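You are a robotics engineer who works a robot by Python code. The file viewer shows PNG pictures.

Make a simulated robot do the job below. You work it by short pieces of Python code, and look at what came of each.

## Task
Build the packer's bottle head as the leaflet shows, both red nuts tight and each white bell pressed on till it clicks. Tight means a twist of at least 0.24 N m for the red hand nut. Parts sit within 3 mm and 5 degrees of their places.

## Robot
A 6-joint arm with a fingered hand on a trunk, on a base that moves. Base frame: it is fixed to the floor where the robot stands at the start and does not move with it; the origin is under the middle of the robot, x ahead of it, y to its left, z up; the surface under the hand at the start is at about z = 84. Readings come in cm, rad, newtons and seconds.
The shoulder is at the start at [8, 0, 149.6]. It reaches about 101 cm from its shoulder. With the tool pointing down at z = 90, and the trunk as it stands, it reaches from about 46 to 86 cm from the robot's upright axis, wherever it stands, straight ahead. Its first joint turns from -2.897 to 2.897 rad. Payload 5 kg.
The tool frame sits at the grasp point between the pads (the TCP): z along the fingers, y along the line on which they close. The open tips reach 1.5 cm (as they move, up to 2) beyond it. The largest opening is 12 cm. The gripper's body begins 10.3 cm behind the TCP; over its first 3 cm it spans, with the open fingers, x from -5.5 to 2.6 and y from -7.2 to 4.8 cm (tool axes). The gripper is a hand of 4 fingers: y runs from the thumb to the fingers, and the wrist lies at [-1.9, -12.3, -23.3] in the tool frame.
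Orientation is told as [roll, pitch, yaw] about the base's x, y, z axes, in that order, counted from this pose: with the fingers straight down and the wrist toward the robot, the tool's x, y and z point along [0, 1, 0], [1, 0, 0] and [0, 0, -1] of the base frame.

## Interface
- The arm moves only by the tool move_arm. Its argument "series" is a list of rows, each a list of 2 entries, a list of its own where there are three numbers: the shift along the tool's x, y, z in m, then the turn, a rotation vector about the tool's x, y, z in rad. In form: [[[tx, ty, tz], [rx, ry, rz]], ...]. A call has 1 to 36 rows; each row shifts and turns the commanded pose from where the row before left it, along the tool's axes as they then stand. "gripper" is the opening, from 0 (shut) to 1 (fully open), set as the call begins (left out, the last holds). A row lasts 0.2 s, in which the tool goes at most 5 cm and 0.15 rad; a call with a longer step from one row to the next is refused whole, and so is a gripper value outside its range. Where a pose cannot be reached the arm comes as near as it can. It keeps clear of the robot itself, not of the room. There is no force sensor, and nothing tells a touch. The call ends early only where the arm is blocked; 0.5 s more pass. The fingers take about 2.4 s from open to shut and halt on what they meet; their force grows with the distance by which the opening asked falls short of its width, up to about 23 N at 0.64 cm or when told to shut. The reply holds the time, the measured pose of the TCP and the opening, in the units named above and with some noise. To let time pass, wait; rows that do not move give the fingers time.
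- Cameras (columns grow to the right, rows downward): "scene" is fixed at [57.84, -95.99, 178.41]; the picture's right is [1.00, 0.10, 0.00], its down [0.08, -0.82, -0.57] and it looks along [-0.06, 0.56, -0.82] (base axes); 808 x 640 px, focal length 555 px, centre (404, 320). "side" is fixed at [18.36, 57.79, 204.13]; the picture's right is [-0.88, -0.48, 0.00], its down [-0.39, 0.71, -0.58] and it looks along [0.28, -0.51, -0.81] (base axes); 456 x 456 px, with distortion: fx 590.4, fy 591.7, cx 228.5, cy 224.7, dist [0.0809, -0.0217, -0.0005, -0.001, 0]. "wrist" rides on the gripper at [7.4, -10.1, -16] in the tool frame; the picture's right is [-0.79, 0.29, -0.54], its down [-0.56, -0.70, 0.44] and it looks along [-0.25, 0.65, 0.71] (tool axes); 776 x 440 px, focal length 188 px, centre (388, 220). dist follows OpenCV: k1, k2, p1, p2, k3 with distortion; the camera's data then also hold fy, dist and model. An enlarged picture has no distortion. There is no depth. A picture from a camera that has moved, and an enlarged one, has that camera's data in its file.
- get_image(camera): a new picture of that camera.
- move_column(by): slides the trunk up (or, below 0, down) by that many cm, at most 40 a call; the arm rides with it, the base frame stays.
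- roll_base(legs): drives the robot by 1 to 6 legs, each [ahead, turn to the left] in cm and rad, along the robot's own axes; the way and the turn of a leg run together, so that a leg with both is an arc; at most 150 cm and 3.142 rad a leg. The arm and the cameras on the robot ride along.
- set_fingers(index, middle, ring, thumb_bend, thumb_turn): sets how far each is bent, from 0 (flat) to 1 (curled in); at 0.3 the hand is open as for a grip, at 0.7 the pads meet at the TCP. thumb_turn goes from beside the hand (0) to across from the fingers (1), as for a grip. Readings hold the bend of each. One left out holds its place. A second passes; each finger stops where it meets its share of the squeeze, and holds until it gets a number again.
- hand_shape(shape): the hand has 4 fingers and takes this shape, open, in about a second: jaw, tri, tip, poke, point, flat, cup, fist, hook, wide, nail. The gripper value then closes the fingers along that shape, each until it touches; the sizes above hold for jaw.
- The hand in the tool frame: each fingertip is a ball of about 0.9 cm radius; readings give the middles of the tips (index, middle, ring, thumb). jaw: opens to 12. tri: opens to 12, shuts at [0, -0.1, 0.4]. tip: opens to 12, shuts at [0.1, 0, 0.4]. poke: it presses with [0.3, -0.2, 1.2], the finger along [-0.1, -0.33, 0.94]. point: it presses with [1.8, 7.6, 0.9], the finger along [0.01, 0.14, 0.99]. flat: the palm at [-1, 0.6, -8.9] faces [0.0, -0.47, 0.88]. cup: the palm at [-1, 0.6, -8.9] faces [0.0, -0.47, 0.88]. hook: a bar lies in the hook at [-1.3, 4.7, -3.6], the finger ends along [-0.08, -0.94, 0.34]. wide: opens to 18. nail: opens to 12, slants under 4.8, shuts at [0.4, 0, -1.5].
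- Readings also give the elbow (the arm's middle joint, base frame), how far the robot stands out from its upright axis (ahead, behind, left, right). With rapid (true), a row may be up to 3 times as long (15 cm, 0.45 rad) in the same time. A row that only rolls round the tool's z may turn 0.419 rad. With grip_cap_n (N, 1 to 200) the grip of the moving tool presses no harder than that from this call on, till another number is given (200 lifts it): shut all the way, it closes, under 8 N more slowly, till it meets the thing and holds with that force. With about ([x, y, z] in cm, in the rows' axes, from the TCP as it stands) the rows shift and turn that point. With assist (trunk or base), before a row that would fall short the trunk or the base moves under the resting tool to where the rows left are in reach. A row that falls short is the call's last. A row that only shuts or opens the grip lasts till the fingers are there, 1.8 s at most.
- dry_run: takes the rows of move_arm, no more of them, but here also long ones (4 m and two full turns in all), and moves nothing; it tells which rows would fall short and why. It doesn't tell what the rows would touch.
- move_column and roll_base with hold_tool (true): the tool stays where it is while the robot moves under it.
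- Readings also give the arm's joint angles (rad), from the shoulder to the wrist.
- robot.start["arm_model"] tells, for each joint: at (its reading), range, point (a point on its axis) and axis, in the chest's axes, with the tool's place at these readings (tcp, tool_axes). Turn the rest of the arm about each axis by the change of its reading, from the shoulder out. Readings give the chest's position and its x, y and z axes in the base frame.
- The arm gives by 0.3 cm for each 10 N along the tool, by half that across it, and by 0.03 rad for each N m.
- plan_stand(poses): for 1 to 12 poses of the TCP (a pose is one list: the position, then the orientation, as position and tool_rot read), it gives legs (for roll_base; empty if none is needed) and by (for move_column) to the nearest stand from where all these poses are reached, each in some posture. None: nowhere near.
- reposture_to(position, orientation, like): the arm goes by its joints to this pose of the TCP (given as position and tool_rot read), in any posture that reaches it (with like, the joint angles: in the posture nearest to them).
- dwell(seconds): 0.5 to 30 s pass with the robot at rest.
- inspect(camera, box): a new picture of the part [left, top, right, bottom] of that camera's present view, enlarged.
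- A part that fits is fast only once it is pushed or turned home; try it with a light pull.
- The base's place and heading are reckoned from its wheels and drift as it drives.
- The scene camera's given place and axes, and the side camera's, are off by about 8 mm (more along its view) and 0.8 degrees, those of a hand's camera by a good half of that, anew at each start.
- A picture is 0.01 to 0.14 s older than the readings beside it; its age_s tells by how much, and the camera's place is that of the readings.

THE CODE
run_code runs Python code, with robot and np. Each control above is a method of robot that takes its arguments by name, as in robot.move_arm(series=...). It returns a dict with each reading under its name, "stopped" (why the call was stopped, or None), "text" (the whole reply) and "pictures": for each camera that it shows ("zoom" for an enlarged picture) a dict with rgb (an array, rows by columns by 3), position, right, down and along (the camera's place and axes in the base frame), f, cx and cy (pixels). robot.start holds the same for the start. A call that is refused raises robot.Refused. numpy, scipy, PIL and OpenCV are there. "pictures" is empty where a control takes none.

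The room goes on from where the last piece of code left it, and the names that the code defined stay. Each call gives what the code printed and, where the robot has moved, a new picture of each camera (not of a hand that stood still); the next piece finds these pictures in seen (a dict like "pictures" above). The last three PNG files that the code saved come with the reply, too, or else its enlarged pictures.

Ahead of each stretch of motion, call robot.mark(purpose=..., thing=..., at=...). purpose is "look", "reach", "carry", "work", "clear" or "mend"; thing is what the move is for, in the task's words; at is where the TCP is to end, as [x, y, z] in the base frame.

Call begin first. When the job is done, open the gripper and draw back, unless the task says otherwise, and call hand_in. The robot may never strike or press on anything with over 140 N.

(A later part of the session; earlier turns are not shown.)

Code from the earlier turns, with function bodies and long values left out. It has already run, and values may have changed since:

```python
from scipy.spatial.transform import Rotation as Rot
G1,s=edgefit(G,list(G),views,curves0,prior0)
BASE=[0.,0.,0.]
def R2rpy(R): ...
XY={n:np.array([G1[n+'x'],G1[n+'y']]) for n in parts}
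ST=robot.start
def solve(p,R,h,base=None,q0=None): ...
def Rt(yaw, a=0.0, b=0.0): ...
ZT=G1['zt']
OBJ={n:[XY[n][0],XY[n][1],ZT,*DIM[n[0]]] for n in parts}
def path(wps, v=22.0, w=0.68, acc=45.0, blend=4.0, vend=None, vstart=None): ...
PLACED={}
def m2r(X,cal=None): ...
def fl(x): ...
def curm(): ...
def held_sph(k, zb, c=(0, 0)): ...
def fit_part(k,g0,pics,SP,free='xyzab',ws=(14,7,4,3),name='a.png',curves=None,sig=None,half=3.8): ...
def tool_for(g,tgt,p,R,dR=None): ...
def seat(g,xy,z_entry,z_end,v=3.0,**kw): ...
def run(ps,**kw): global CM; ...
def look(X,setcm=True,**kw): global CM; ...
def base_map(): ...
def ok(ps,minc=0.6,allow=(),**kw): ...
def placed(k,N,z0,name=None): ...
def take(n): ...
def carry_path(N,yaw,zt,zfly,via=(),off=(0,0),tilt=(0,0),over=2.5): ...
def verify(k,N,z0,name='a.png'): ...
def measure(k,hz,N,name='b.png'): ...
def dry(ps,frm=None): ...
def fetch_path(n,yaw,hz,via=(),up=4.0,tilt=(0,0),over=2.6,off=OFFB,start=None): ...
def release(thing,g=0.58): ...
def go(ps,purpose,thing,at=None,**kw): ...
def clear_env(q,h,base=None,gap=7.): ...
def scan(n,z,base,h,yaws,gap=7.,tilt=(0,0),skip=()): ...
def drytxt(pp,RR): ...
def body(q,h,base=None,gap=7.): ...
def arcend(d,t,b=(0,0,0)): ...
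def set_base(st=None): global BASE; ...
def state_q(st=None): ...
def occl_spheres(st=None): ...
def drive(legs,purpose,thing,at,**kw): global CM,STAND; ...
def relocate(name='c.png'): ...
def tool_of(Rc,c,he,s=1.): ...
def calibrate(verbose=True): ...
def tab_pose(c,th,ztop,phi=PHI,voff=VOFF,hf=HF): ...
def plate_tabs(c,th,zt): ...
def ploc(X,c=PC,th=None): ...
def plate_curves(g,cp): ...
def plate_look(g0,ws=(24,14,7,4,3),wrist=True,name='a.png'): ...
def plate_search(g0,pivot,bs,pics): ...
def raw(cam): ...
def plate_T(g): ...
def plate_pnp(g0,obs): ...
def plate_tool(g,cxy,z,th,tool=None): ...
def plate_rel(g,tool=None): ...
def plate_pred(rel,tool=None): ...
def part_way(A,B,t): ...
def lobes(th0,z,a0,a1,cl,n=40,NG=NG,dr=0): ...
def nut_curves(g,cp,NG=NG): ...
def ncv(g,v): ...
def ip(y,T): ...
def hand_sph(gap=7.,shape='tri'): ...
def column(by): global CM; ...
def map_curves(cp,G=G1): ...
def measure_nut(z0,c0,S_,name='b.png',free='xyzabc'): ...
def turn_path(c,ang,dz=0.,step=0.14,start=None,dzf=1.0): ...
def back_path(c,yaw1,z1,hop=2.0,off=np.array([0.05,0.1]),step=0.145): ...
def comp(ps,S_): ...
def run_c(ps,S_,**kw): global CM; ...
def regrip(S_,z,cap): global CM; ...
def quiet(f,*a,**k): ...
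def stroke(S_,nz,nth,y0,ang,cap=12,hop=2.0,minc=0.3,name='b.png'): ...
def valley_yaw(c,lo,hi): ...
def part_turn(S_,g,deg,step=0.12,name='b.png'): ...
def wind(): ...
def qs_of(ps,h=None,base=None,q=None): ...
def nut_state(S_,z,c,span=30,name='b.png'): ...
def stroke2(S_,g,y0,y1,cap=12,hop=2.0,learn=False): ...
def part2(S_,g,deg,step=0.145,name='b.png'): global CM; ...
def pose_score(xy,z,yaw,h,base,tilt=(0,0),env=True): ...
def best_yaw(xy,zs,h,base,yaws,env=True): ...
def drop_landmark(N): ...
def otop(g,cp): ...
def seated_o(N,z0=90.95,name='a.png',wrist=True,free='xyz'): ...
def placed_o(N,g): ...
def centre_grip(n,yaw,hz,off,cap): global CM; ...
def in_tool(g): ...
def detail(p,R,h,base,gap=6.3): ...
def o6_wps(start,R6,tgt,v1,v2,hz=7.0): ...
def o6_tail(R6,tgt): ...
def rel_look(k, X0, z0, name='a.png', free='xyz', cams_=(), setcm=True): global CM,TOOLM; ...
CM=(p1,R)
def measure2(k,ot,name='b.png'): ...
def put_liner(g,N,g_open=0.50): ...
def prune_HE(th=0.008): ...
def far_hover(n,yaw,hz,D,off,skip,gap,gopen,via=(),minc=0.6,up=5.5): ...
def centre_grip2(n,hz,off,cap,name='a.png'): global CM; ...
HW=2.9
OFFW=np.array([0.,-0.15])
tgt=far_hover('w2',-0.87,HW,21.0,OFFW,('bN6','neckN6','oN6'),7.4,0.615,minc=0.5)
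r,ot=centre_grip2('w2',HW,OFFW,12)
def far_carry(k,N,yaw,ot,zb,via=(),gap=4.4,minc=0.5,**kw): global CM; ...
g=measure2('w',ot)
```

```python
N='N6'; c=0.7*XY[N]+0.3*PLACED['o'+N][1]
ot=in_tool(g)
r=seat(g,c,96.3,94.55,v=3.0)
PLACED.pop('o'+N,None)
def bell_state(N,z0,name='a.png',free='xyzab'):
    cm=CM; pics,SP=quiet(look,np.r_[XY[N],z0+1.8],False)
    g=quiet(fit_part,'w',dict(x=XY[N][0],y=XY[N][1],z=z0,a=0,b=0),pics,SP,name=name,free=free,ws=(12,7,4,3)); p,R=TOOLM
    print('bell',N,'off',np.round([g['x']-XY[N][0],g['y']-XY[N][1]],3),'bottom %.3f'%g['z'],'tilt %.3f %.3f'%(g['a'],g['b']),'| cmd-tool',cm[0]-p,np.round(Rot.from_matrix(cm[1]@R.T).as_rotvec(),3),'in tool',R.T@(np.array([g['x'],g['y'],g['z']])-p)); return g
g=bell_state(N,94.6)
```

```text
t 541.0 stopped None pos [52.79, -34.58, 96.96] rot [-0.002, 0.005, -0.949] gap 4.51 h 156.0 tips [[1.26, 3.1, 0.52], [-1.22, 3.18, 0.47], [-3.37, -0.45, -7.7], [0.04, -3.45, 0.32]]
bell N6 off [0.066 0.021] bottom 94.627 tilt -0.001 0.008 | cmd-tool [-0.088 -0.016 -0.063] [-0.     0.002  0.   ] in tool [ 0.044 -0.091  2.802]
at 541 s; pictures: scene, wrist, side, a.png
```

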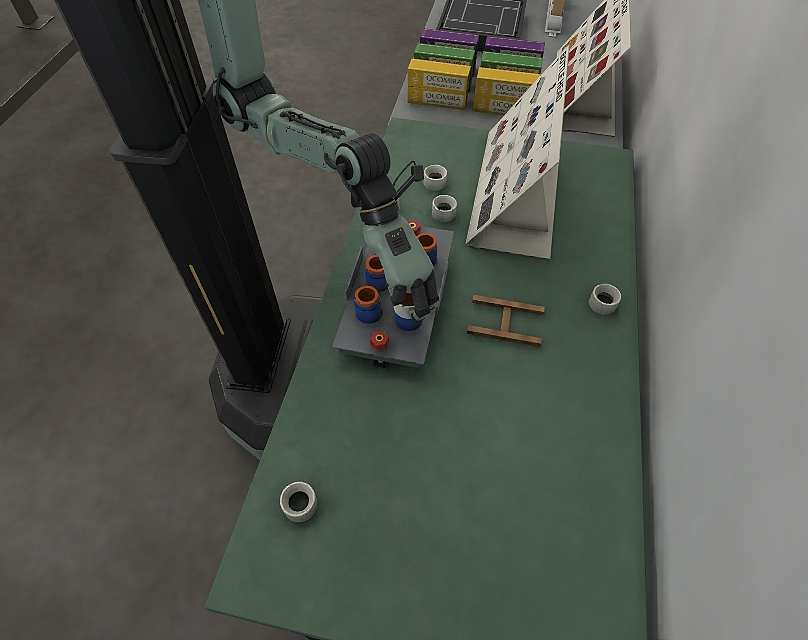

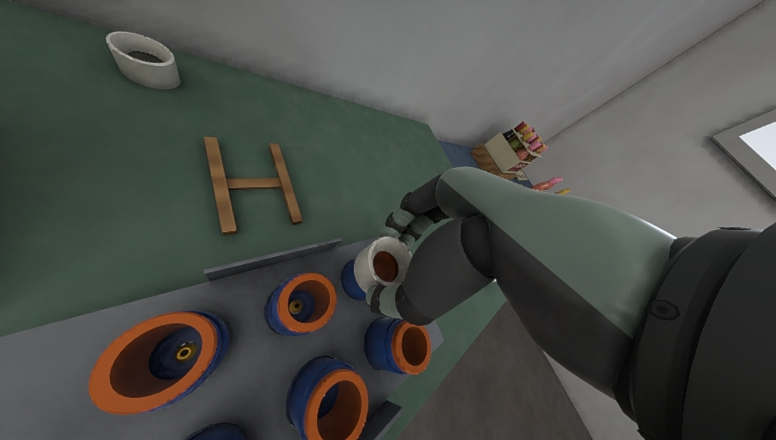

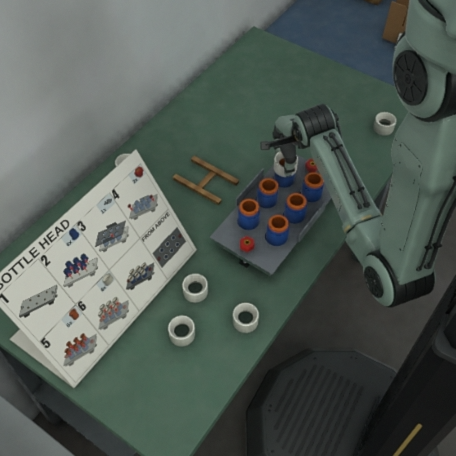

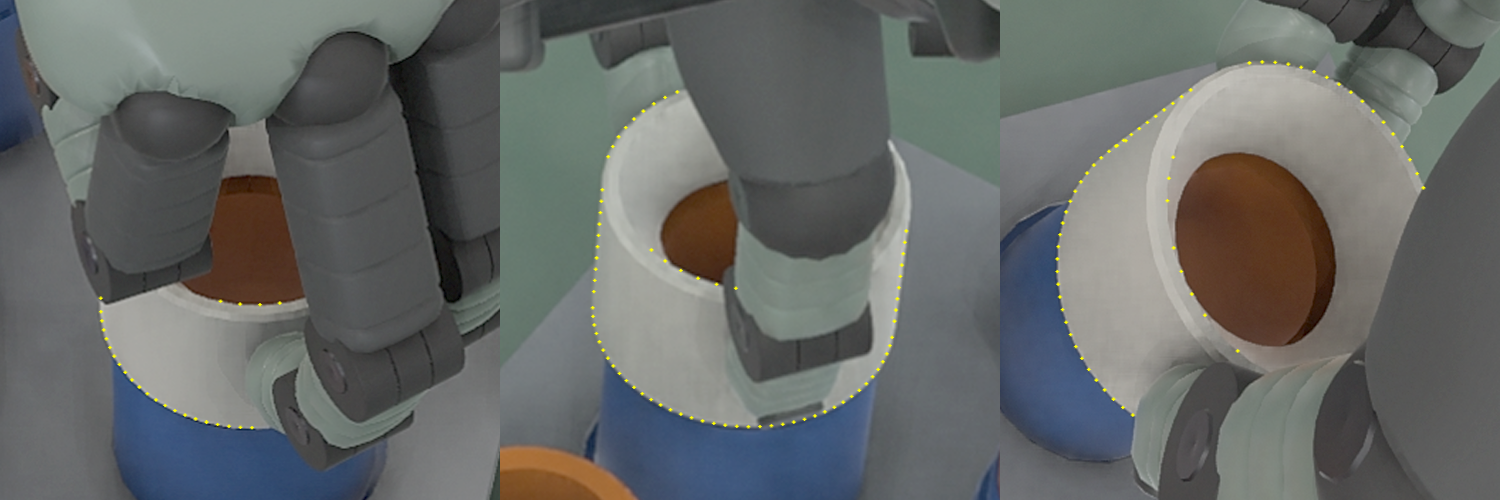

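```python
def push(dz,v=1.5,dxy=(0,0)):
    p,R=CM; n=max(1,int(np.ceil(abs(dz)/(v*0.2))))
    return run([(p+np.r_[np.array(dxy,float),dz]*t,R) for t in np.linspace(0,1,n+1)])
robot.mark(purpose='work',thing='white bell',at=fl(m2r(CM[0]-[0,0,0.55])))
zc=94.55
r=push(-0.55); zc-=0.55; print('cmd bottom',zc)
g=bell_state(N,94.25)
```

```text
t 541.6 stopped None pos [52.88, -34.57, 96.64] rot [-0.002, 0.003, -0.949] gap 4.51 h 156.01 tips [[1.26, 3.1, 0.52], [-1.22, 3.18, 0.47], [-3.37, -0.45, -7.7], [0.04, -3.45, 0.32]]
cmd bottom 94.0
bell N6 off [0.066 0.01 ] bottom 94.263 tilt 0.003 0.002 | cmd-tool [-0.077  0.004 -0.234] [-0.     0.002 -0.   ] in tool [ 0.058 -0.093  2.786]
at 542 s; pictures: scene, wrist, side, a.png
```

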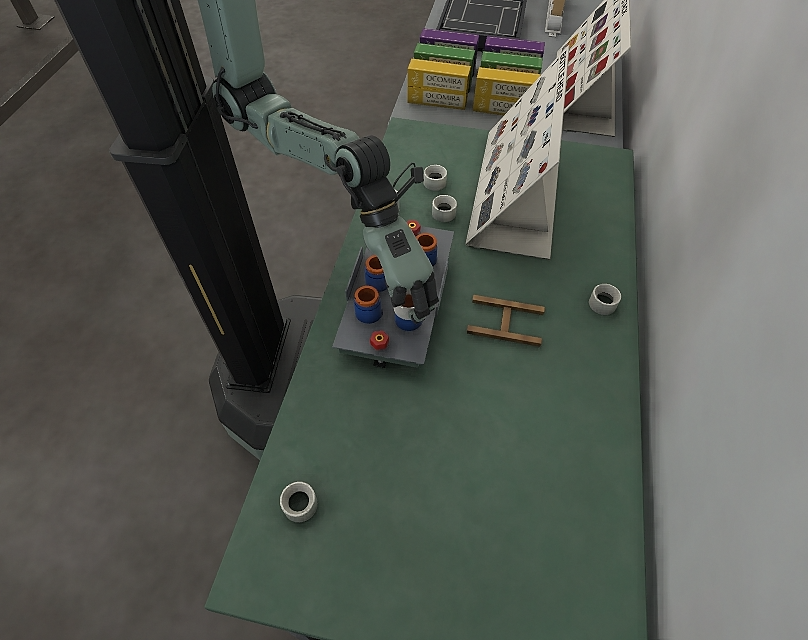

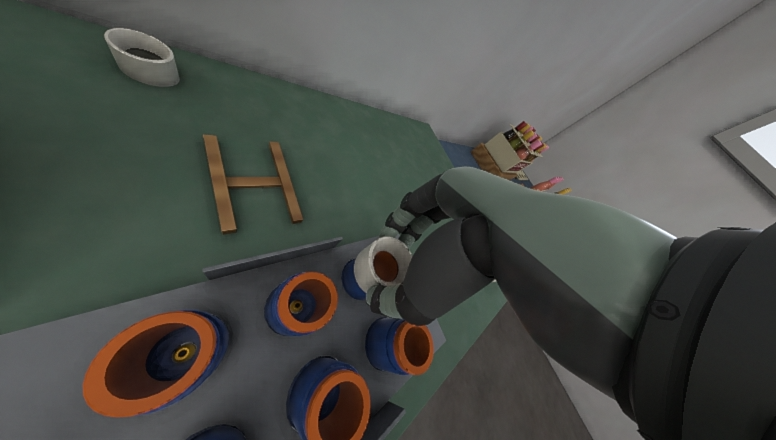

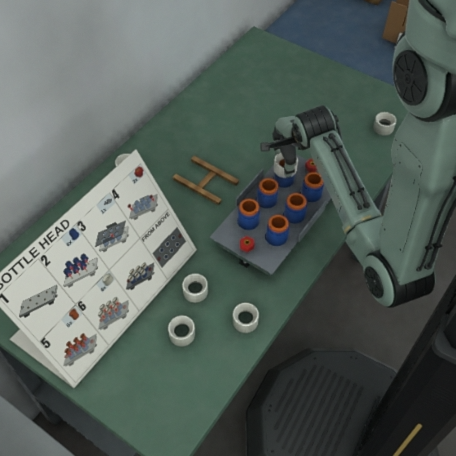

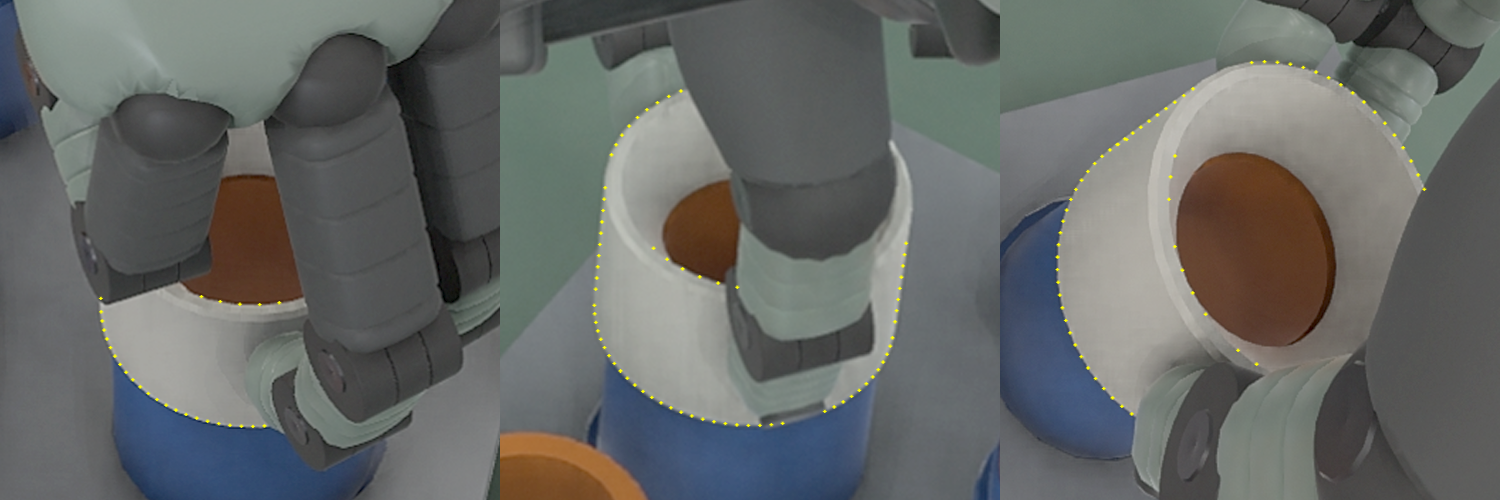

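```python
r=push(-0.5); zc-=0.5; print('cmd bottom',zc)
g=bell_state(N,94.2)
```

```text
t 542.2 stopped None pos [52.84, -34.34, 96.4] rot [-0.002, 0.002, -0.947] gap 4.52 h 156.12 tips [[1.17, 2.99, 0.41], [-1.22, 3.18, 0.47], [-3.37, -0.45, -7.7], [-0.13, -3.47, 0.27]]
cmd bottom 93.5
bell N6 off [ 0.018 -0.014] bottom 94.163 tilt 0.001 -0.002 | cmd-tool [-0.07  -0.005 -0.594] [0.002 0.005 0.001] in tool [ 0.002 -0.101  2.747]
at 542 s; pictures: scene, wrist, side, a.png
```

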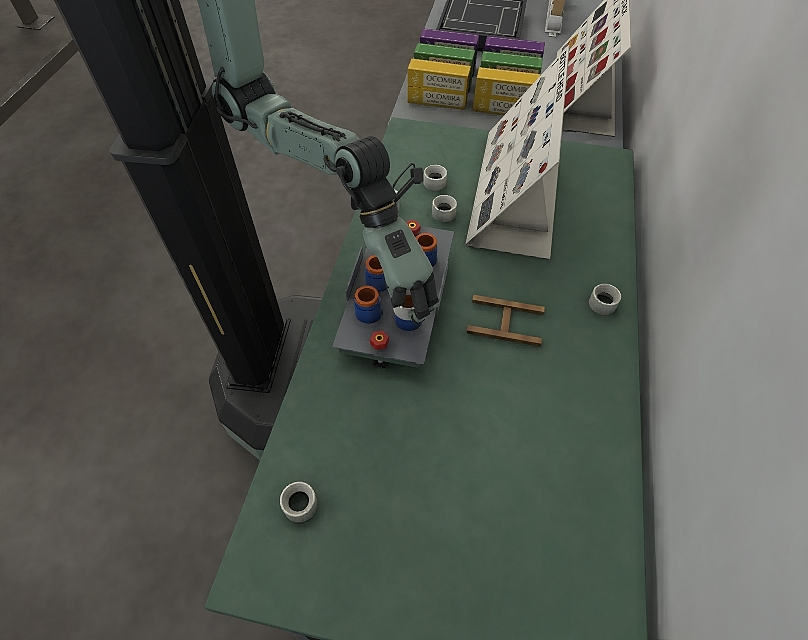

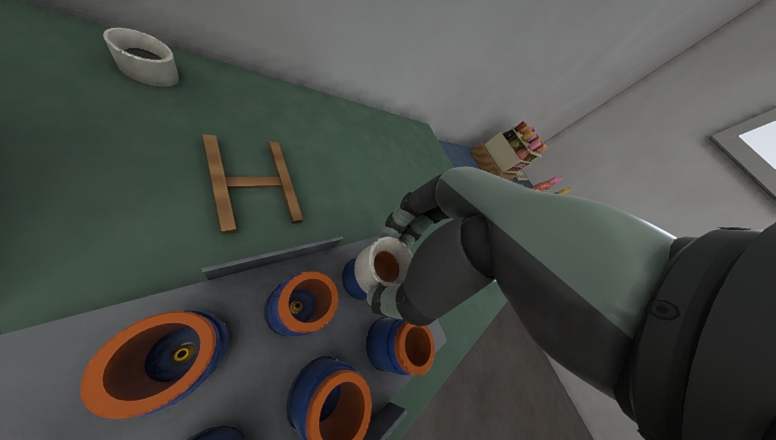

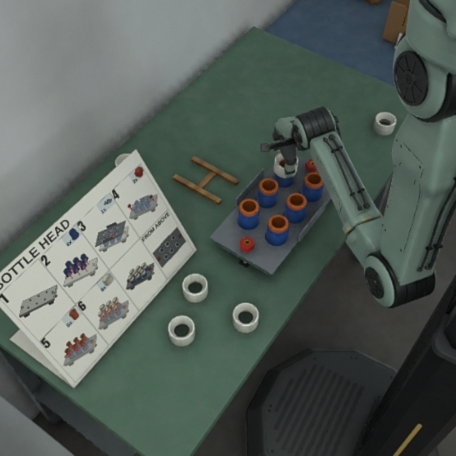

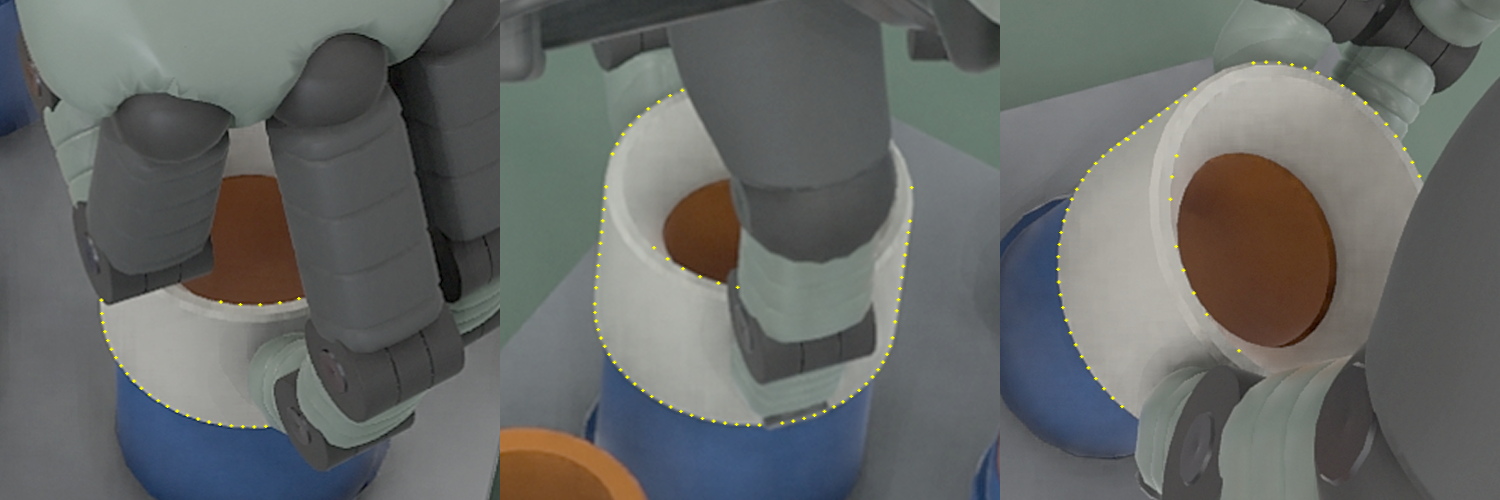

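```python
r=push(-0.35); zc-=0.35; print('cmd bottom',zc)
g=bell_state(N,94.16)
```

```text
t 542.7 stopped None pos [52.84, -34.33, 96.38] rot [-0.001, -0.002, -0.948] gap 4.53 h 156.12 tips [[1.17, 2.99, 0.41], [-1.22, 3.18, 0.47], [-3.37, -0.45, -7.7], [-0.13, -3.47, 0.27]]
cmd bottom 93.15
bell N6 off [ 0.017 -0.015] bottom 94.163 tilt 0.001 -0.002 | cmd-tool [-0.085 -0.022 -0.919] [0.004 0.007 0.002] in tool [-0.022 -0.103  2.722]
at 543 s; pictures: scene, wrist, side, a.png
```

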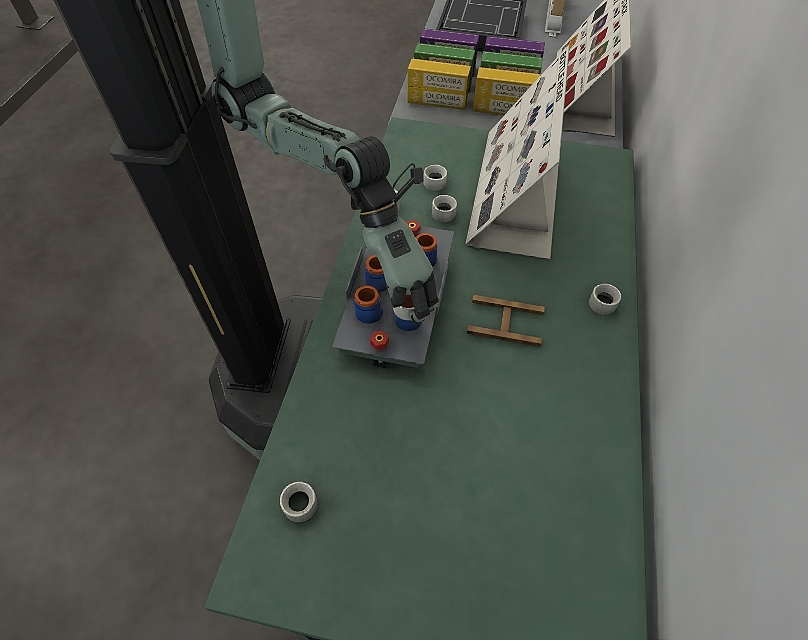

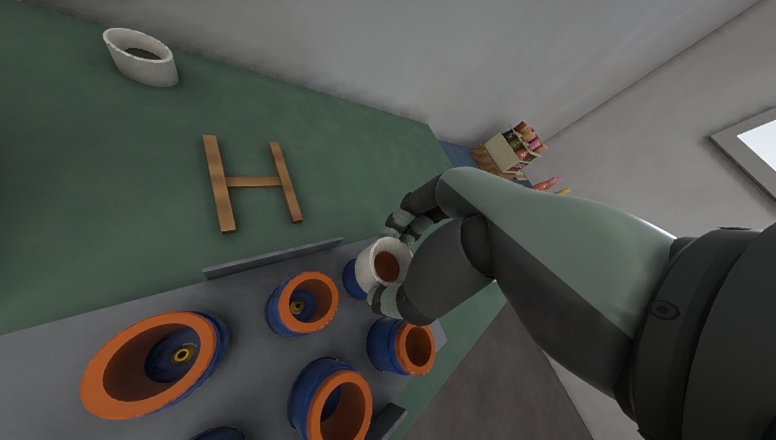

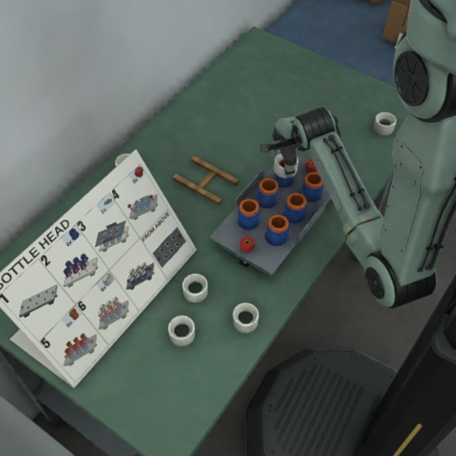

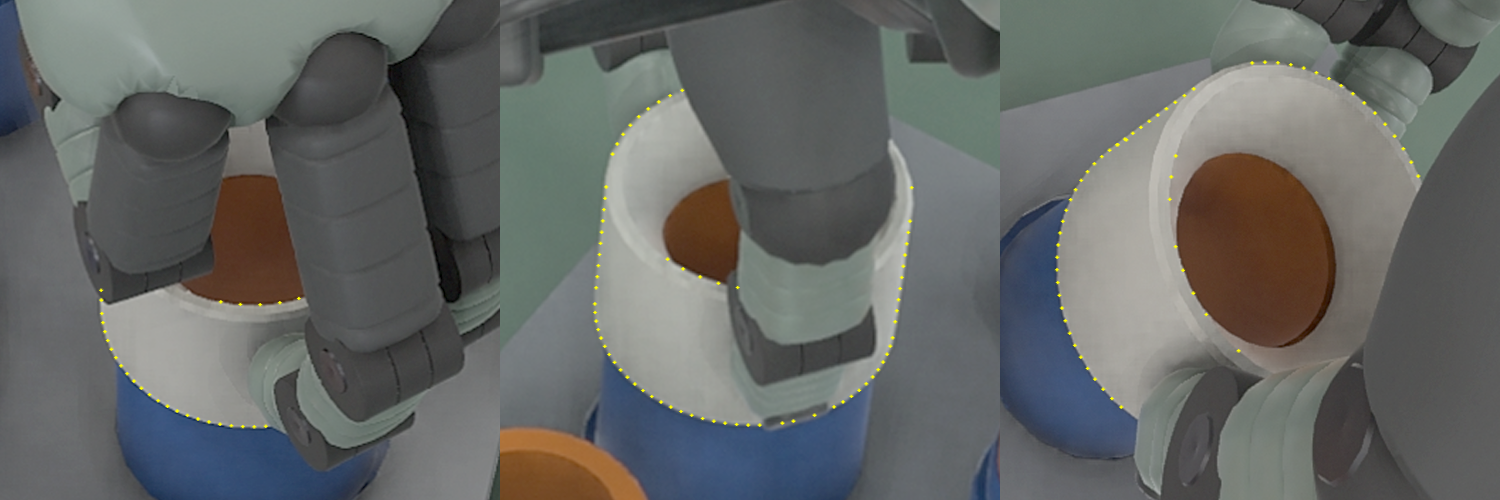

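```python
r=push(1.27,v=3.2); zc+=1.27; print('cmd bottom',zc)
g=bell_state(N,94.2)
```

```text
t 543.4 stopped None pos [52.77, -34.47, 96.67] rot [-0.004, 0.006, -0.951] gap 4.45 h 156.0 tips [[1.21, 3.1, 0.49], [-1.22, 3.32, 0.52], [-3.37, -0.45, -7.7], [-0.13, -3.47, 0.27]]
cmd bottom 94.42
bell N6 off [ 0.016 -0.014] bottom 94.165 tilt 0.001 -0.001 | cmd-tool [-0.058 -0.044  0.221] [-0.001 -0.001  0.003] in tool [-0.004 -0.046  2.85 ]
at 543 s; pictures: scene, wrist, side, a.png
```

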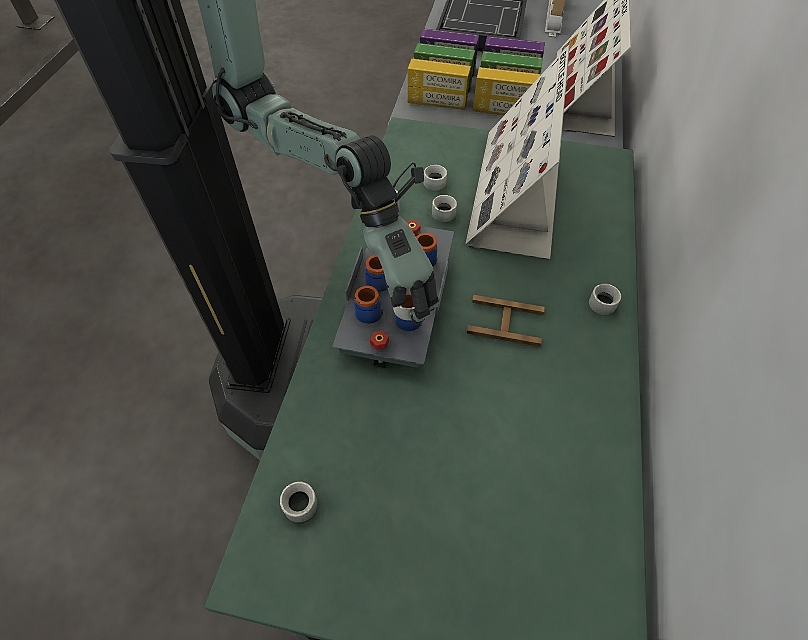

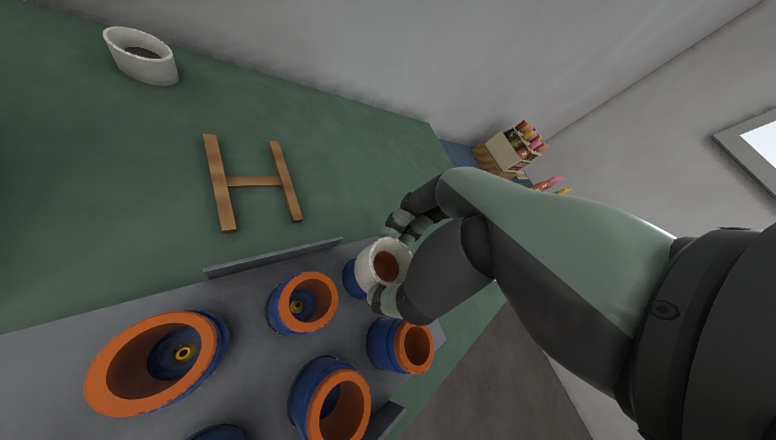

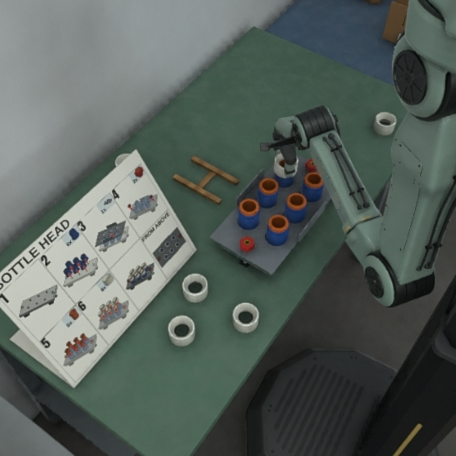

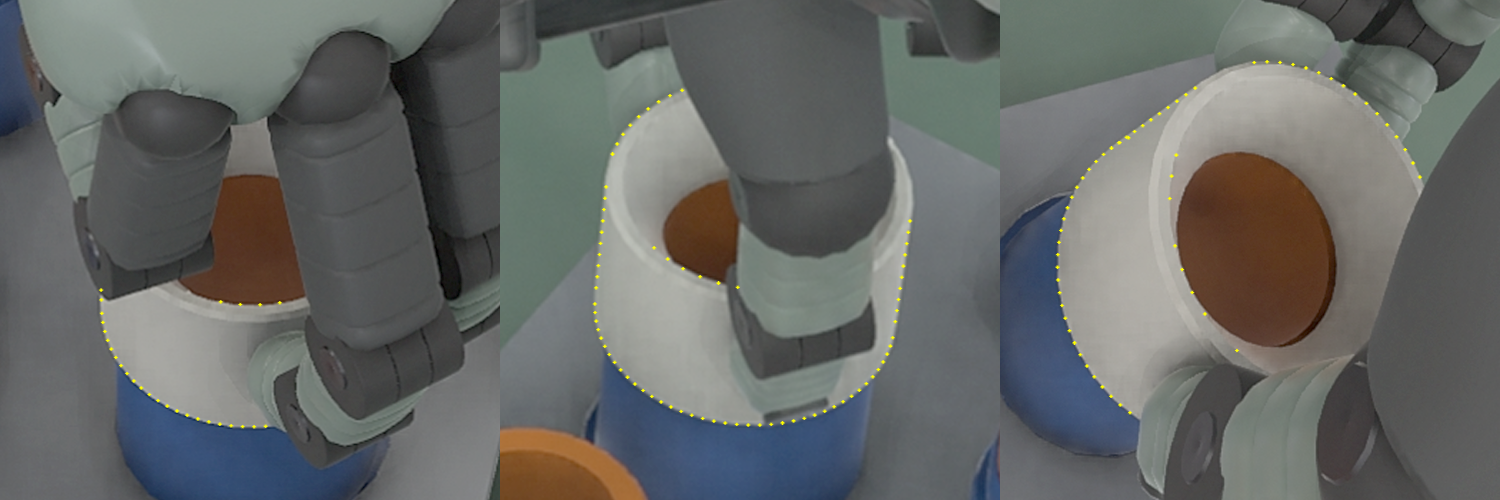

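```python
ZW=94.163
def placed_w(N,g):
    PLACED.pop('o'+N,None); PLACED['w'+N]=('w',np.array([g['x'],g['y']]),g['z']); OBJ['w'+N]=[*XY[N],ZW,2.82,3.48]
release('white bell',0.565)
g=bell_state(N,ZW); CM=TOOLM; placed_w(N,g)
for D in (4,6): scan('w3',ZT+HW,BASE,156.0-D,[-0.9,-0.8,-0.7,-0.6,-0.5,0.5],gap=7.4)
for z in (97,100): scan('N4',z,BASE,156.0,[0.4,0.5,0.6,0.67,0.75],gap=6.8,skip=('bN4','neckN4','oN4'))
```

```text
t 545.0 stopped None pos [52.77, -34.43, 97.0] rot [-0.003, 0.006, -0.948] gap 6.86 h 156.09 tips [[1.14, 4.33, 0.53], [-1.24, 4.34, 0.39], [-3.32, -0.77, -6.59], [0.0, -4.52, 0.32]]
bell N6 off [ 0.021 -0.015] bottom 94.165 tilt 0.001 -0.003 | cmd-tool [-0.096 -0.102 -0.142] [-0.001  0.001  0.002] in tool [-0.067 -0.018  3.214]
w3 h 152.0 -0.9:m0.57 q2=0.70 L-1.1 W3.7 O9.0 | -0.8:m0.64 q2=0.66 L-0.2 W3.4 O9.0 | -0.7:m0.69 q2=0.64 L0.8 W3.2 O9.0 | -0.6:m0.72 q2=0.62 L1.7 W2.8 O9.0 | -0.5:m0.75 q2=0.60 L2.8 W2.4 O8.6 | 0.5:X
w3 h 150.0 -0.9:m0.70 q2=0.66 L-1.3 W3.7 O9.0 | -0.8:m0.75 q2=0.63 L-0.3 W3.4 O9.0 | -0.7:m0.80 q2=0.61 L0.7 W3.2 O9.0 | -0.6:m0.83 q2=0.59 L1.7 W2.8 O9.0 | -0.5:m0.85 q2=0.58 L2.8 W2.4 O8.6 | 0.5:m0.28 q2=0.88 L9.0 W2.0 O7.1
N4 h 156.0 0.4:m0.38 q2=-0.13 L9.0 W9.0 O1.3 | 0.5:m0.32 q2=-0.10 L9.0 W9.0 O1.7 | 0.6:m0.27 q2=-0.07 L9.0 W9.0 O1.7 | 0.7:m0.23 q2=-0.05 L9.0 W9.0 O1.5 | 0.8:m0.18 q2=-0.02 L9.0 W9.0 O1.2
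N4 h 156.0 0.4:m0.31 q2=-0.11 L9.0 W9.0 O3.2 | 0.5:m0.25 q2=-0.08 L9.0 W9.0 O3.1 | 0.6:m0.20 q2=-0.05 L9.0 W9.0 O2.8 | 0.7:m0.16 q2=-0.03 L9.0 W9.0 O2.5 | 0.8:m0.12 q2=-0.01 L9.0 W9.0 O2.2
at 545 s; pictures: scene, wrist, side, a.png
```

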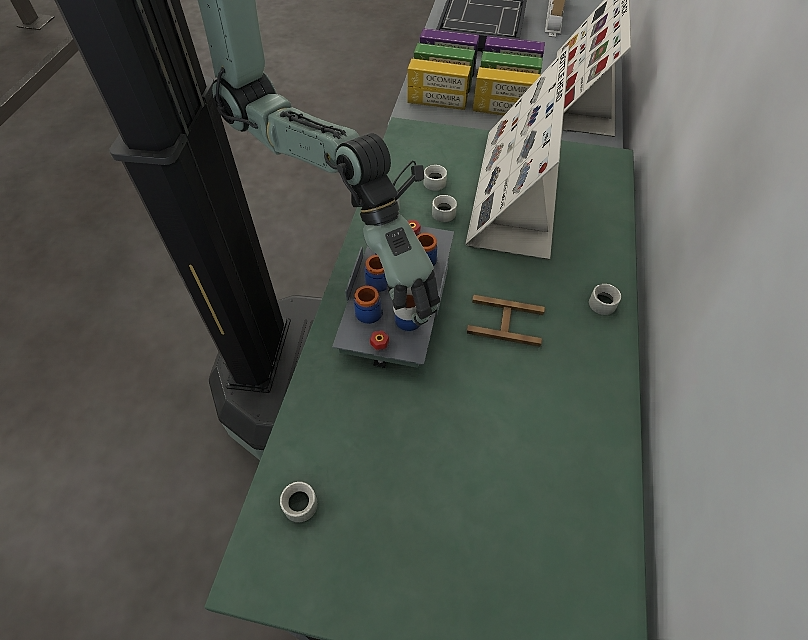

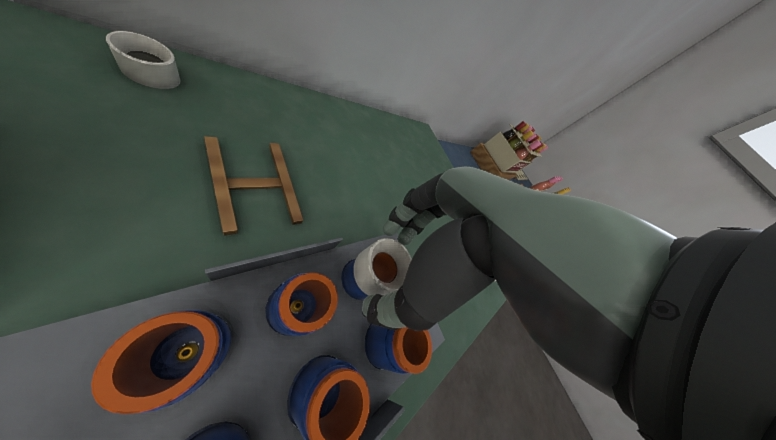

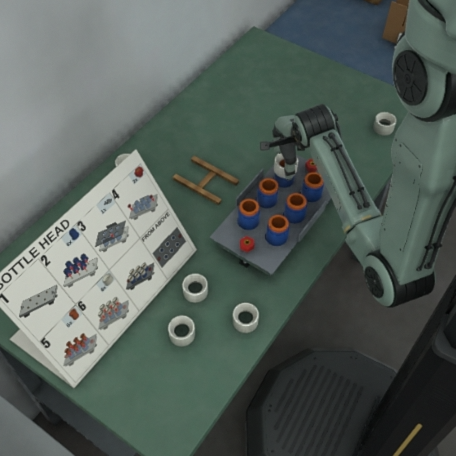

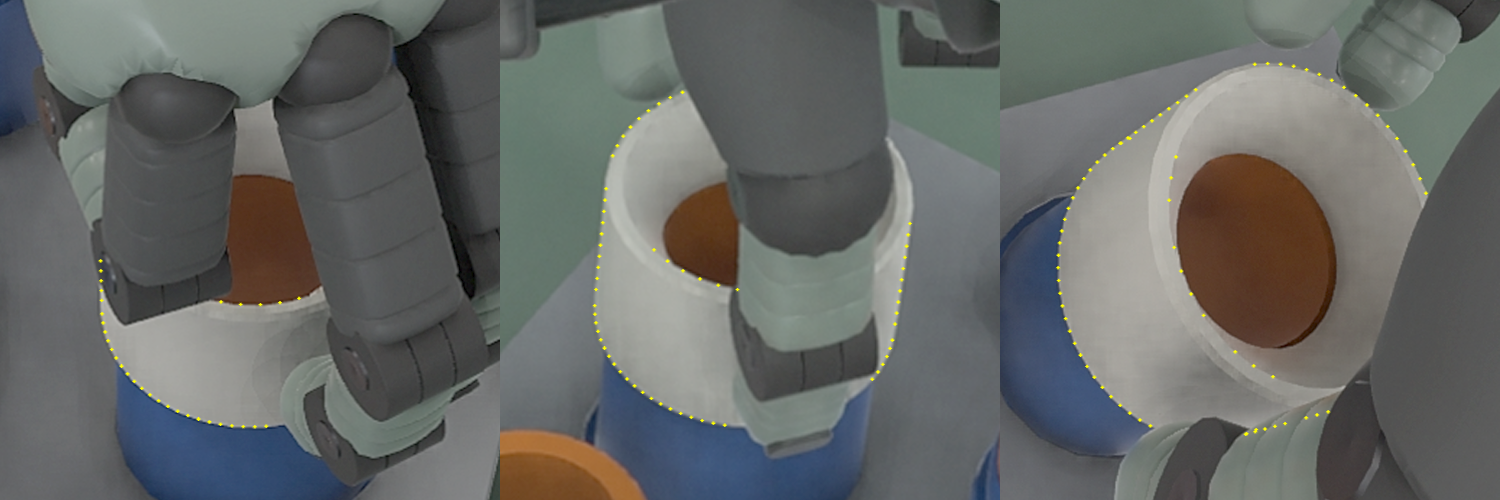

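```python
out=[]
for D in (0,3,5):
  for a in (0,-0.06,-0.12):
    for b in (0,0.08,-0.08):
      for yaw in np.arange(-0.7,0.31,0.1):
        cs=[]
        for dz,hh in ((0,156.05-D),(3,156.05-max(D-3,0)),(6,156.05)):
            qq,e=solve(np.r_[XY['w3'],ZT+HW+dz]+[0.3,0,-0.2],Rt(yaw,a,b),hh,BASE)
            if e>0.02 or qq[2]<0.45: cs=None; break
            cs.append(clear_env(qq,hh,BASE,7.4)[:2])
        if cs: cs=np.min(cs,0)+[-0.2,0.3]; out.append((round(min(cs),2),round(cs[0],1),round(cs[1],1),D,a,b,round(yaw,1)))
out.sort(reverse=True)
for D in (0,3,5): print([tuple(map(float,o_)) for o_ in out if o_[3]==D][:4])
print([tuple(map(float,o_)) for o_ in out if o_[4]==0 and o_[5]==0][:4])
```

```text
[(2.93, 3.0, 2.9, 0.0, 0.0, 0.08, -0.6), (2.77, 3.5, 2.8, 0.0, -0.06, 0.08, -0.5), (2.69, 2.7, 3.0, 0.0, -0.12, 0.08, -0.5), (2.68, 2.7, 2.7, 0.0, -0.12, 0.08, -0.4)]
[(2.93, 3.0, 2.9, 3.0, 0.0, 0.08, -0.6), (2.77, 3.5, 2.8, 3.0, -0.06, 0.08, -0.5), (2.69, 2.7, 3.0, 3.0, -0.12, 0.08, -0.5), (2.68, 2.7, 2.7, 3.0, -0.12, 0.08, -0.4)]
[(2.93, 3.0, 2.9, 5.0, 0.0, 0.08, -0.6), (2.77, 3.5, 2.8, 5.0, -0.06, 0.08, -0.5), (2.69, 2.7, 3.0, 5.0, -0.12, 0.08, -0.5), (2.68, 2.7, 2.7, 5.0, -0.12, 0.08, -0.4)]
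[(2.37, 2.6, 2.4, 5.0, 0.0, 0.0, -0.5), (2.37, 2.6, 2.4, 3.0, 0.0, 0.0, -0.5), (2.04, 3.7, 2.0, 5.0, 0.0, 0.0, -0.4), (2.04, 3.7, 2.0, 3.0, 0.0, 0.0, -0.4)]
at 545 s; pictures: none, as the robot has not moved
```

```python
tl=(-0.04,0.08); R3=Rt(-0.53,*tl); T3=np.r_[XY['w3'],ZT+HW-0.45]-R3@np.r_[OFFW,0.45]
p,R=CM
ps=path([(p,R),(p+[0,0,5.0],R,2.5),(np.array([84,-27,100.]),R3,6),(T3+[0,-0.3,7],R3,2),(T3+[0.1,0,3.5],R3)],vend=(12,2))
ok(ps+[(T3,R3)],gap=7.4,skip=('bN6','neckN6','oN6','wN6','w3'),minc=1.0); assert dry(ps+[(T3+[0.4,0,-0.2],R3)])
Q=qs_of(ps); print([tuple(np.round(clear_env(q_[:6],156.3,None,7.4)[:2],1).tolist()) for q_ in Q[-7:]])
r=go(ps,'reach','white bell',at=T3,gripper=0.615)
g=rel_look('w',XY['w3'],ZT); print('miss',T3+[0,0,3.5]-CM[0])
ps=path([CM,(T3,R3)],v=7,acc=20); ok(ps,gap=7.4,skip=('w3',),minc=1.0); assert dry(ps)
```

```text
rows 15 ik err 0.00 margin 0.40 dq 0.25 q [ 0.18  0.65  0.53 -0.31 -0.53  0.58] [('table', (1.3, 15)), ('oN4', (2.1, 0)), ('neckN4', (2.5, 0)), ('wall', (2.6, 14)), ('oN5', (2.8, 0))]
dry: every row is in reach
[(8.8, 17.0), (6.7, 12.9), (4.9, 9.2), (3.7, 6.0), (4.8, 3.3), (4.4, 2.6), (3.9, 2.6)]
t 548.3 stopped None pos [93.07, -22.17, 90.36] rot [0.087, -0.035, -0.535] gap 7.3 h 156.09 tips [[1.17, 4.6, 0.52], [-1.15, 4.61, 0.53], [-3.32, -0.77, -6.59], [-0.02, -4.68, 0.32]]
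fit {'x': 92.454, 'y': -21.636, 'z': 84.38, 'a': 0, 'b': 0} n [81] inl 82 med 0.16 sd [0.005 0.006 0.014]
tool by readings [ 92.612 -21.762  90.82 ] part off [ 0.021  0.084 -0.048] cmd-tool [ 0.037  0.028 -0.036]
miss [-0.063  0.028 -0.036]
rows 4 ik err 0.00 margin 0.50 dq 0.09 q [ 0.18  0.65  0.53 -0.31 -0.53  0.58] [('table', (1.3, 4)), ('wall', (2.6, 0)), ('leaf', (3.5, 3)), ('rack', (8.6, 4)), ('oN2', (17.3, 4))]
dry: every row is in reach
at 548 s; pictures: scene, wrist, side, a.png
```

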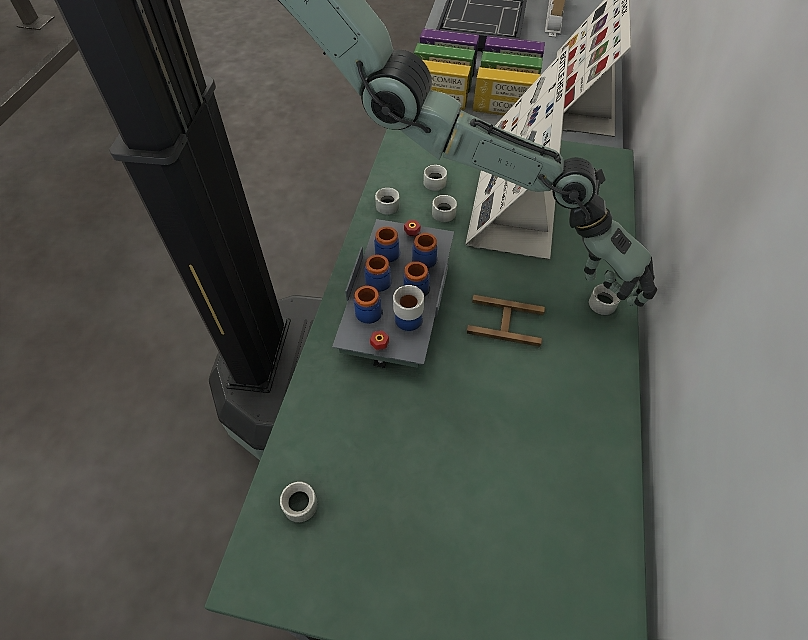

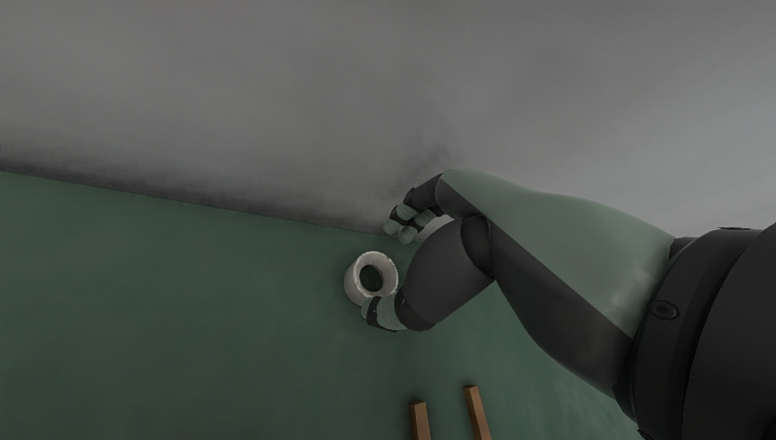

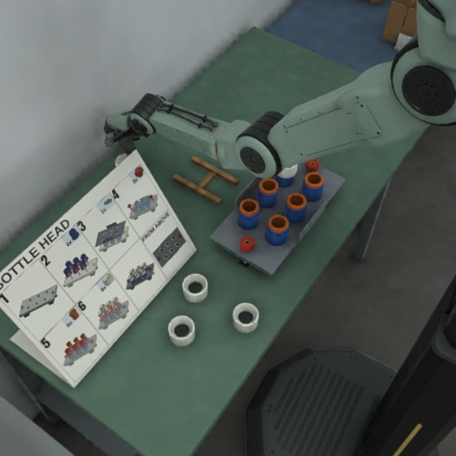

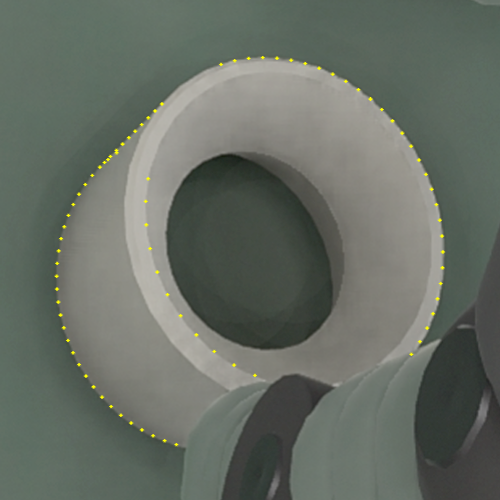

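```python
r=go(ps,'reach','white bell')
r,ot=centre_grip2('w3',HW,OFFW,12)
def carry_w(N,yaw,ot,tl=(0,0),via=(),zb=96.8,up=4.0):
    p,R=CM; Rn=Rt(yaw,*tl); t=np.r_[XY[N],zb]-Rn@ot; last=via[-1][0] if via else p; u=last[:2]-t[:2]; u/=np.linalg.norm(u)
    return path([(p,R),(p+[0,0,up],R,3)]+list(via)+[(t+np.r_[2.5*u,2.4],Rn,2.2),(t,Rn)],vend=(10,1))
CM=(CM[0],curm()[1])
ps=carry_w('N4',0.5,ot,tl,via=[(np.array([85,-27,99.]),Rt(-0.4,*tl),6)],up=6)
ok(ps,gap=5.6,held=held_sph('w',ot[2],ot[:2]),minc=0.5); assert dry(ps)
Q=qs_of(ps); print([tuple(np.round(clear_env(q_[:6],156.3,None,5.6)[:2],1).tolist()) for q_ in Q[:9]])
```

```text
t 549.5 stopped None pos [92.72, -22.04, 86.85] rot [0.085, -0.036, -0.534] gap 7.3 h 156.09 tips [[1.17, 4.6, 0.52], [-1.15, 4.61, 0.53], [-3.32, -0.77, -6.59], [-0.02, -4.68, 0.32]]
correction [ 0.248  0.013 -0.038]
t 550.7 stopped None pos [93.0, -22.0, 86.78] rot [0.085, -0.036, -0.536] gap 5.21 h 156.09 tips [[1.13, 3.31, 0.58], [-1.04, 3.53, 0.43], [-3.32, -0.77, -6.59], [0.0, -3.78, 0.43]]
in tool [-0.315 -0.122  2.915] tilt 0.001 -0.001
rows 14 ik err 0.00 margin 0.21 dq 0.23 q [ 0.92 -0.05  1.93  0.71 -1.79 -1.22] [('held-oN4', (0.6, 14)), ('table', (1.3, 0)), ('held-neckN4', (1.3, 14)), ('held-wN6', (2.3, 14)), ('oN4', (2.5, 14))]
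dry: every row is in reach
[(3.6, 3.0), (3.5, 3.0), (4.0, 3.0), (3.7, 4.3), (3.7, 6.8), (5.9, 9.8), (9.3, 13.3), (13.5, 17.1), (15.3, 21.0)]
at 551 s; pictures: scene, wrist, side, a.png
```

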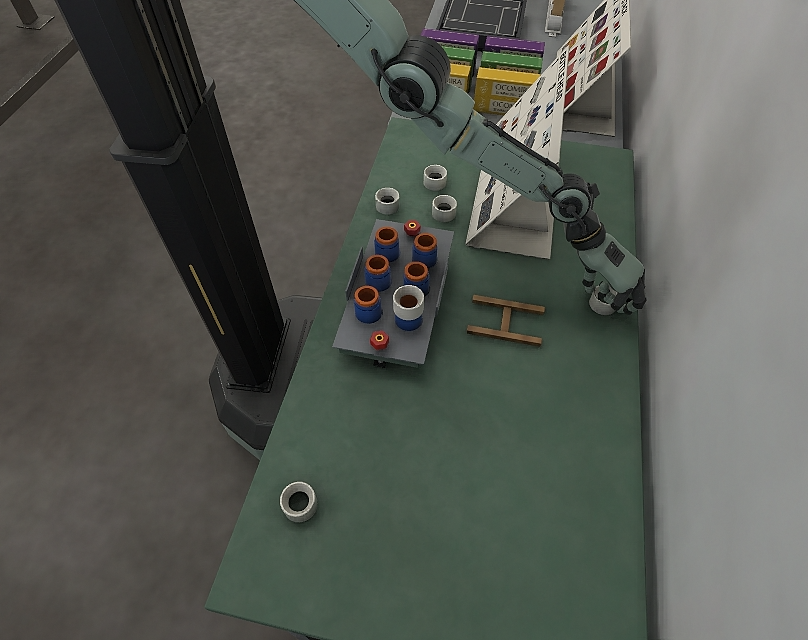

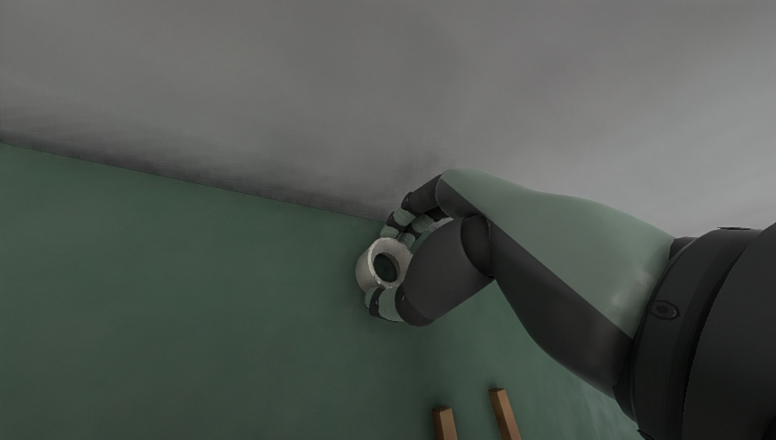

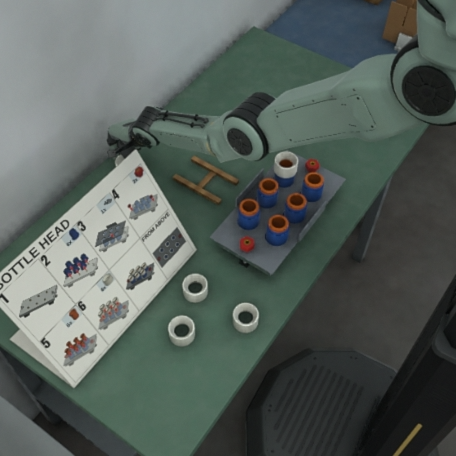

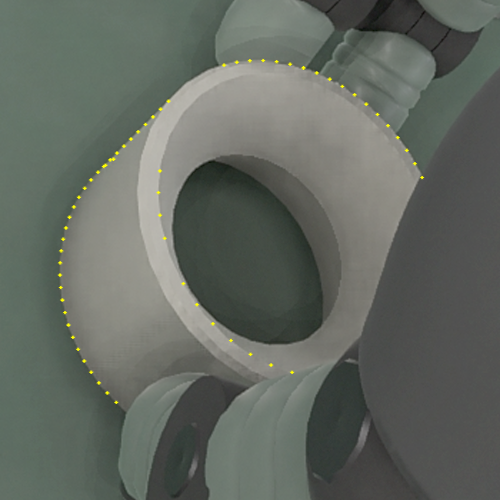

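```python
r=go(ps,'carry','white bell',at=np.r_[XY['N4'],97.0],gripper=0.0,grip_cap_n=200)
g=measure2('w',ot); print(XY['N4'],PLACED['oN4'])
```

```text
t 554.0 stopped None pos [53.76, -26.59, 99.16] rot [0.078, -0.037, 0.504] gap 4.69 h 156.09 tips [[1.18, 3.18, 0.43], [-1.0, 3.33, 0.43], [-3.32, -0.64, -7.74], [0.04, -3.45, 0.3]]
wrist fit 472 inliers 438 median 0.15 corr [-0.028 -0.022  0.002 -0.001 -0.001 -0.   ] sd [0.005 0.005 0.004]
cal {'t': [-0.0899, 0.2247, 0.3733], 'r': [-0.0003, -0.0005, 0.0041], 's': 0.9948, 'he': [0.0195, -0.3697, 0.3574, 0.0047, 0.0042, -0.0066]} rms 0.60
tool [ 53.682 -26.442  99.575] [ 0.075 -0.039  0.507] cmd-tool [-0.452  0.163  0.159] [ 0.004  0.001 -0.008]
fit {'x': 53.643, 'y': -26.403, 'z': 96.777, 'a': 0.031, 'b': 0.012} n [57, 88, 64] inl 198 med 0.20 sd [0.004 0.004 0.004 0.002 0.002]
in tool [-0.157 -0.124  2.791]
[ 53.265 -26.353] ('o', array([ 53.154, -26.347]), 90.98)
at 554 s; pictures: scene, wrist, side, b.png
```

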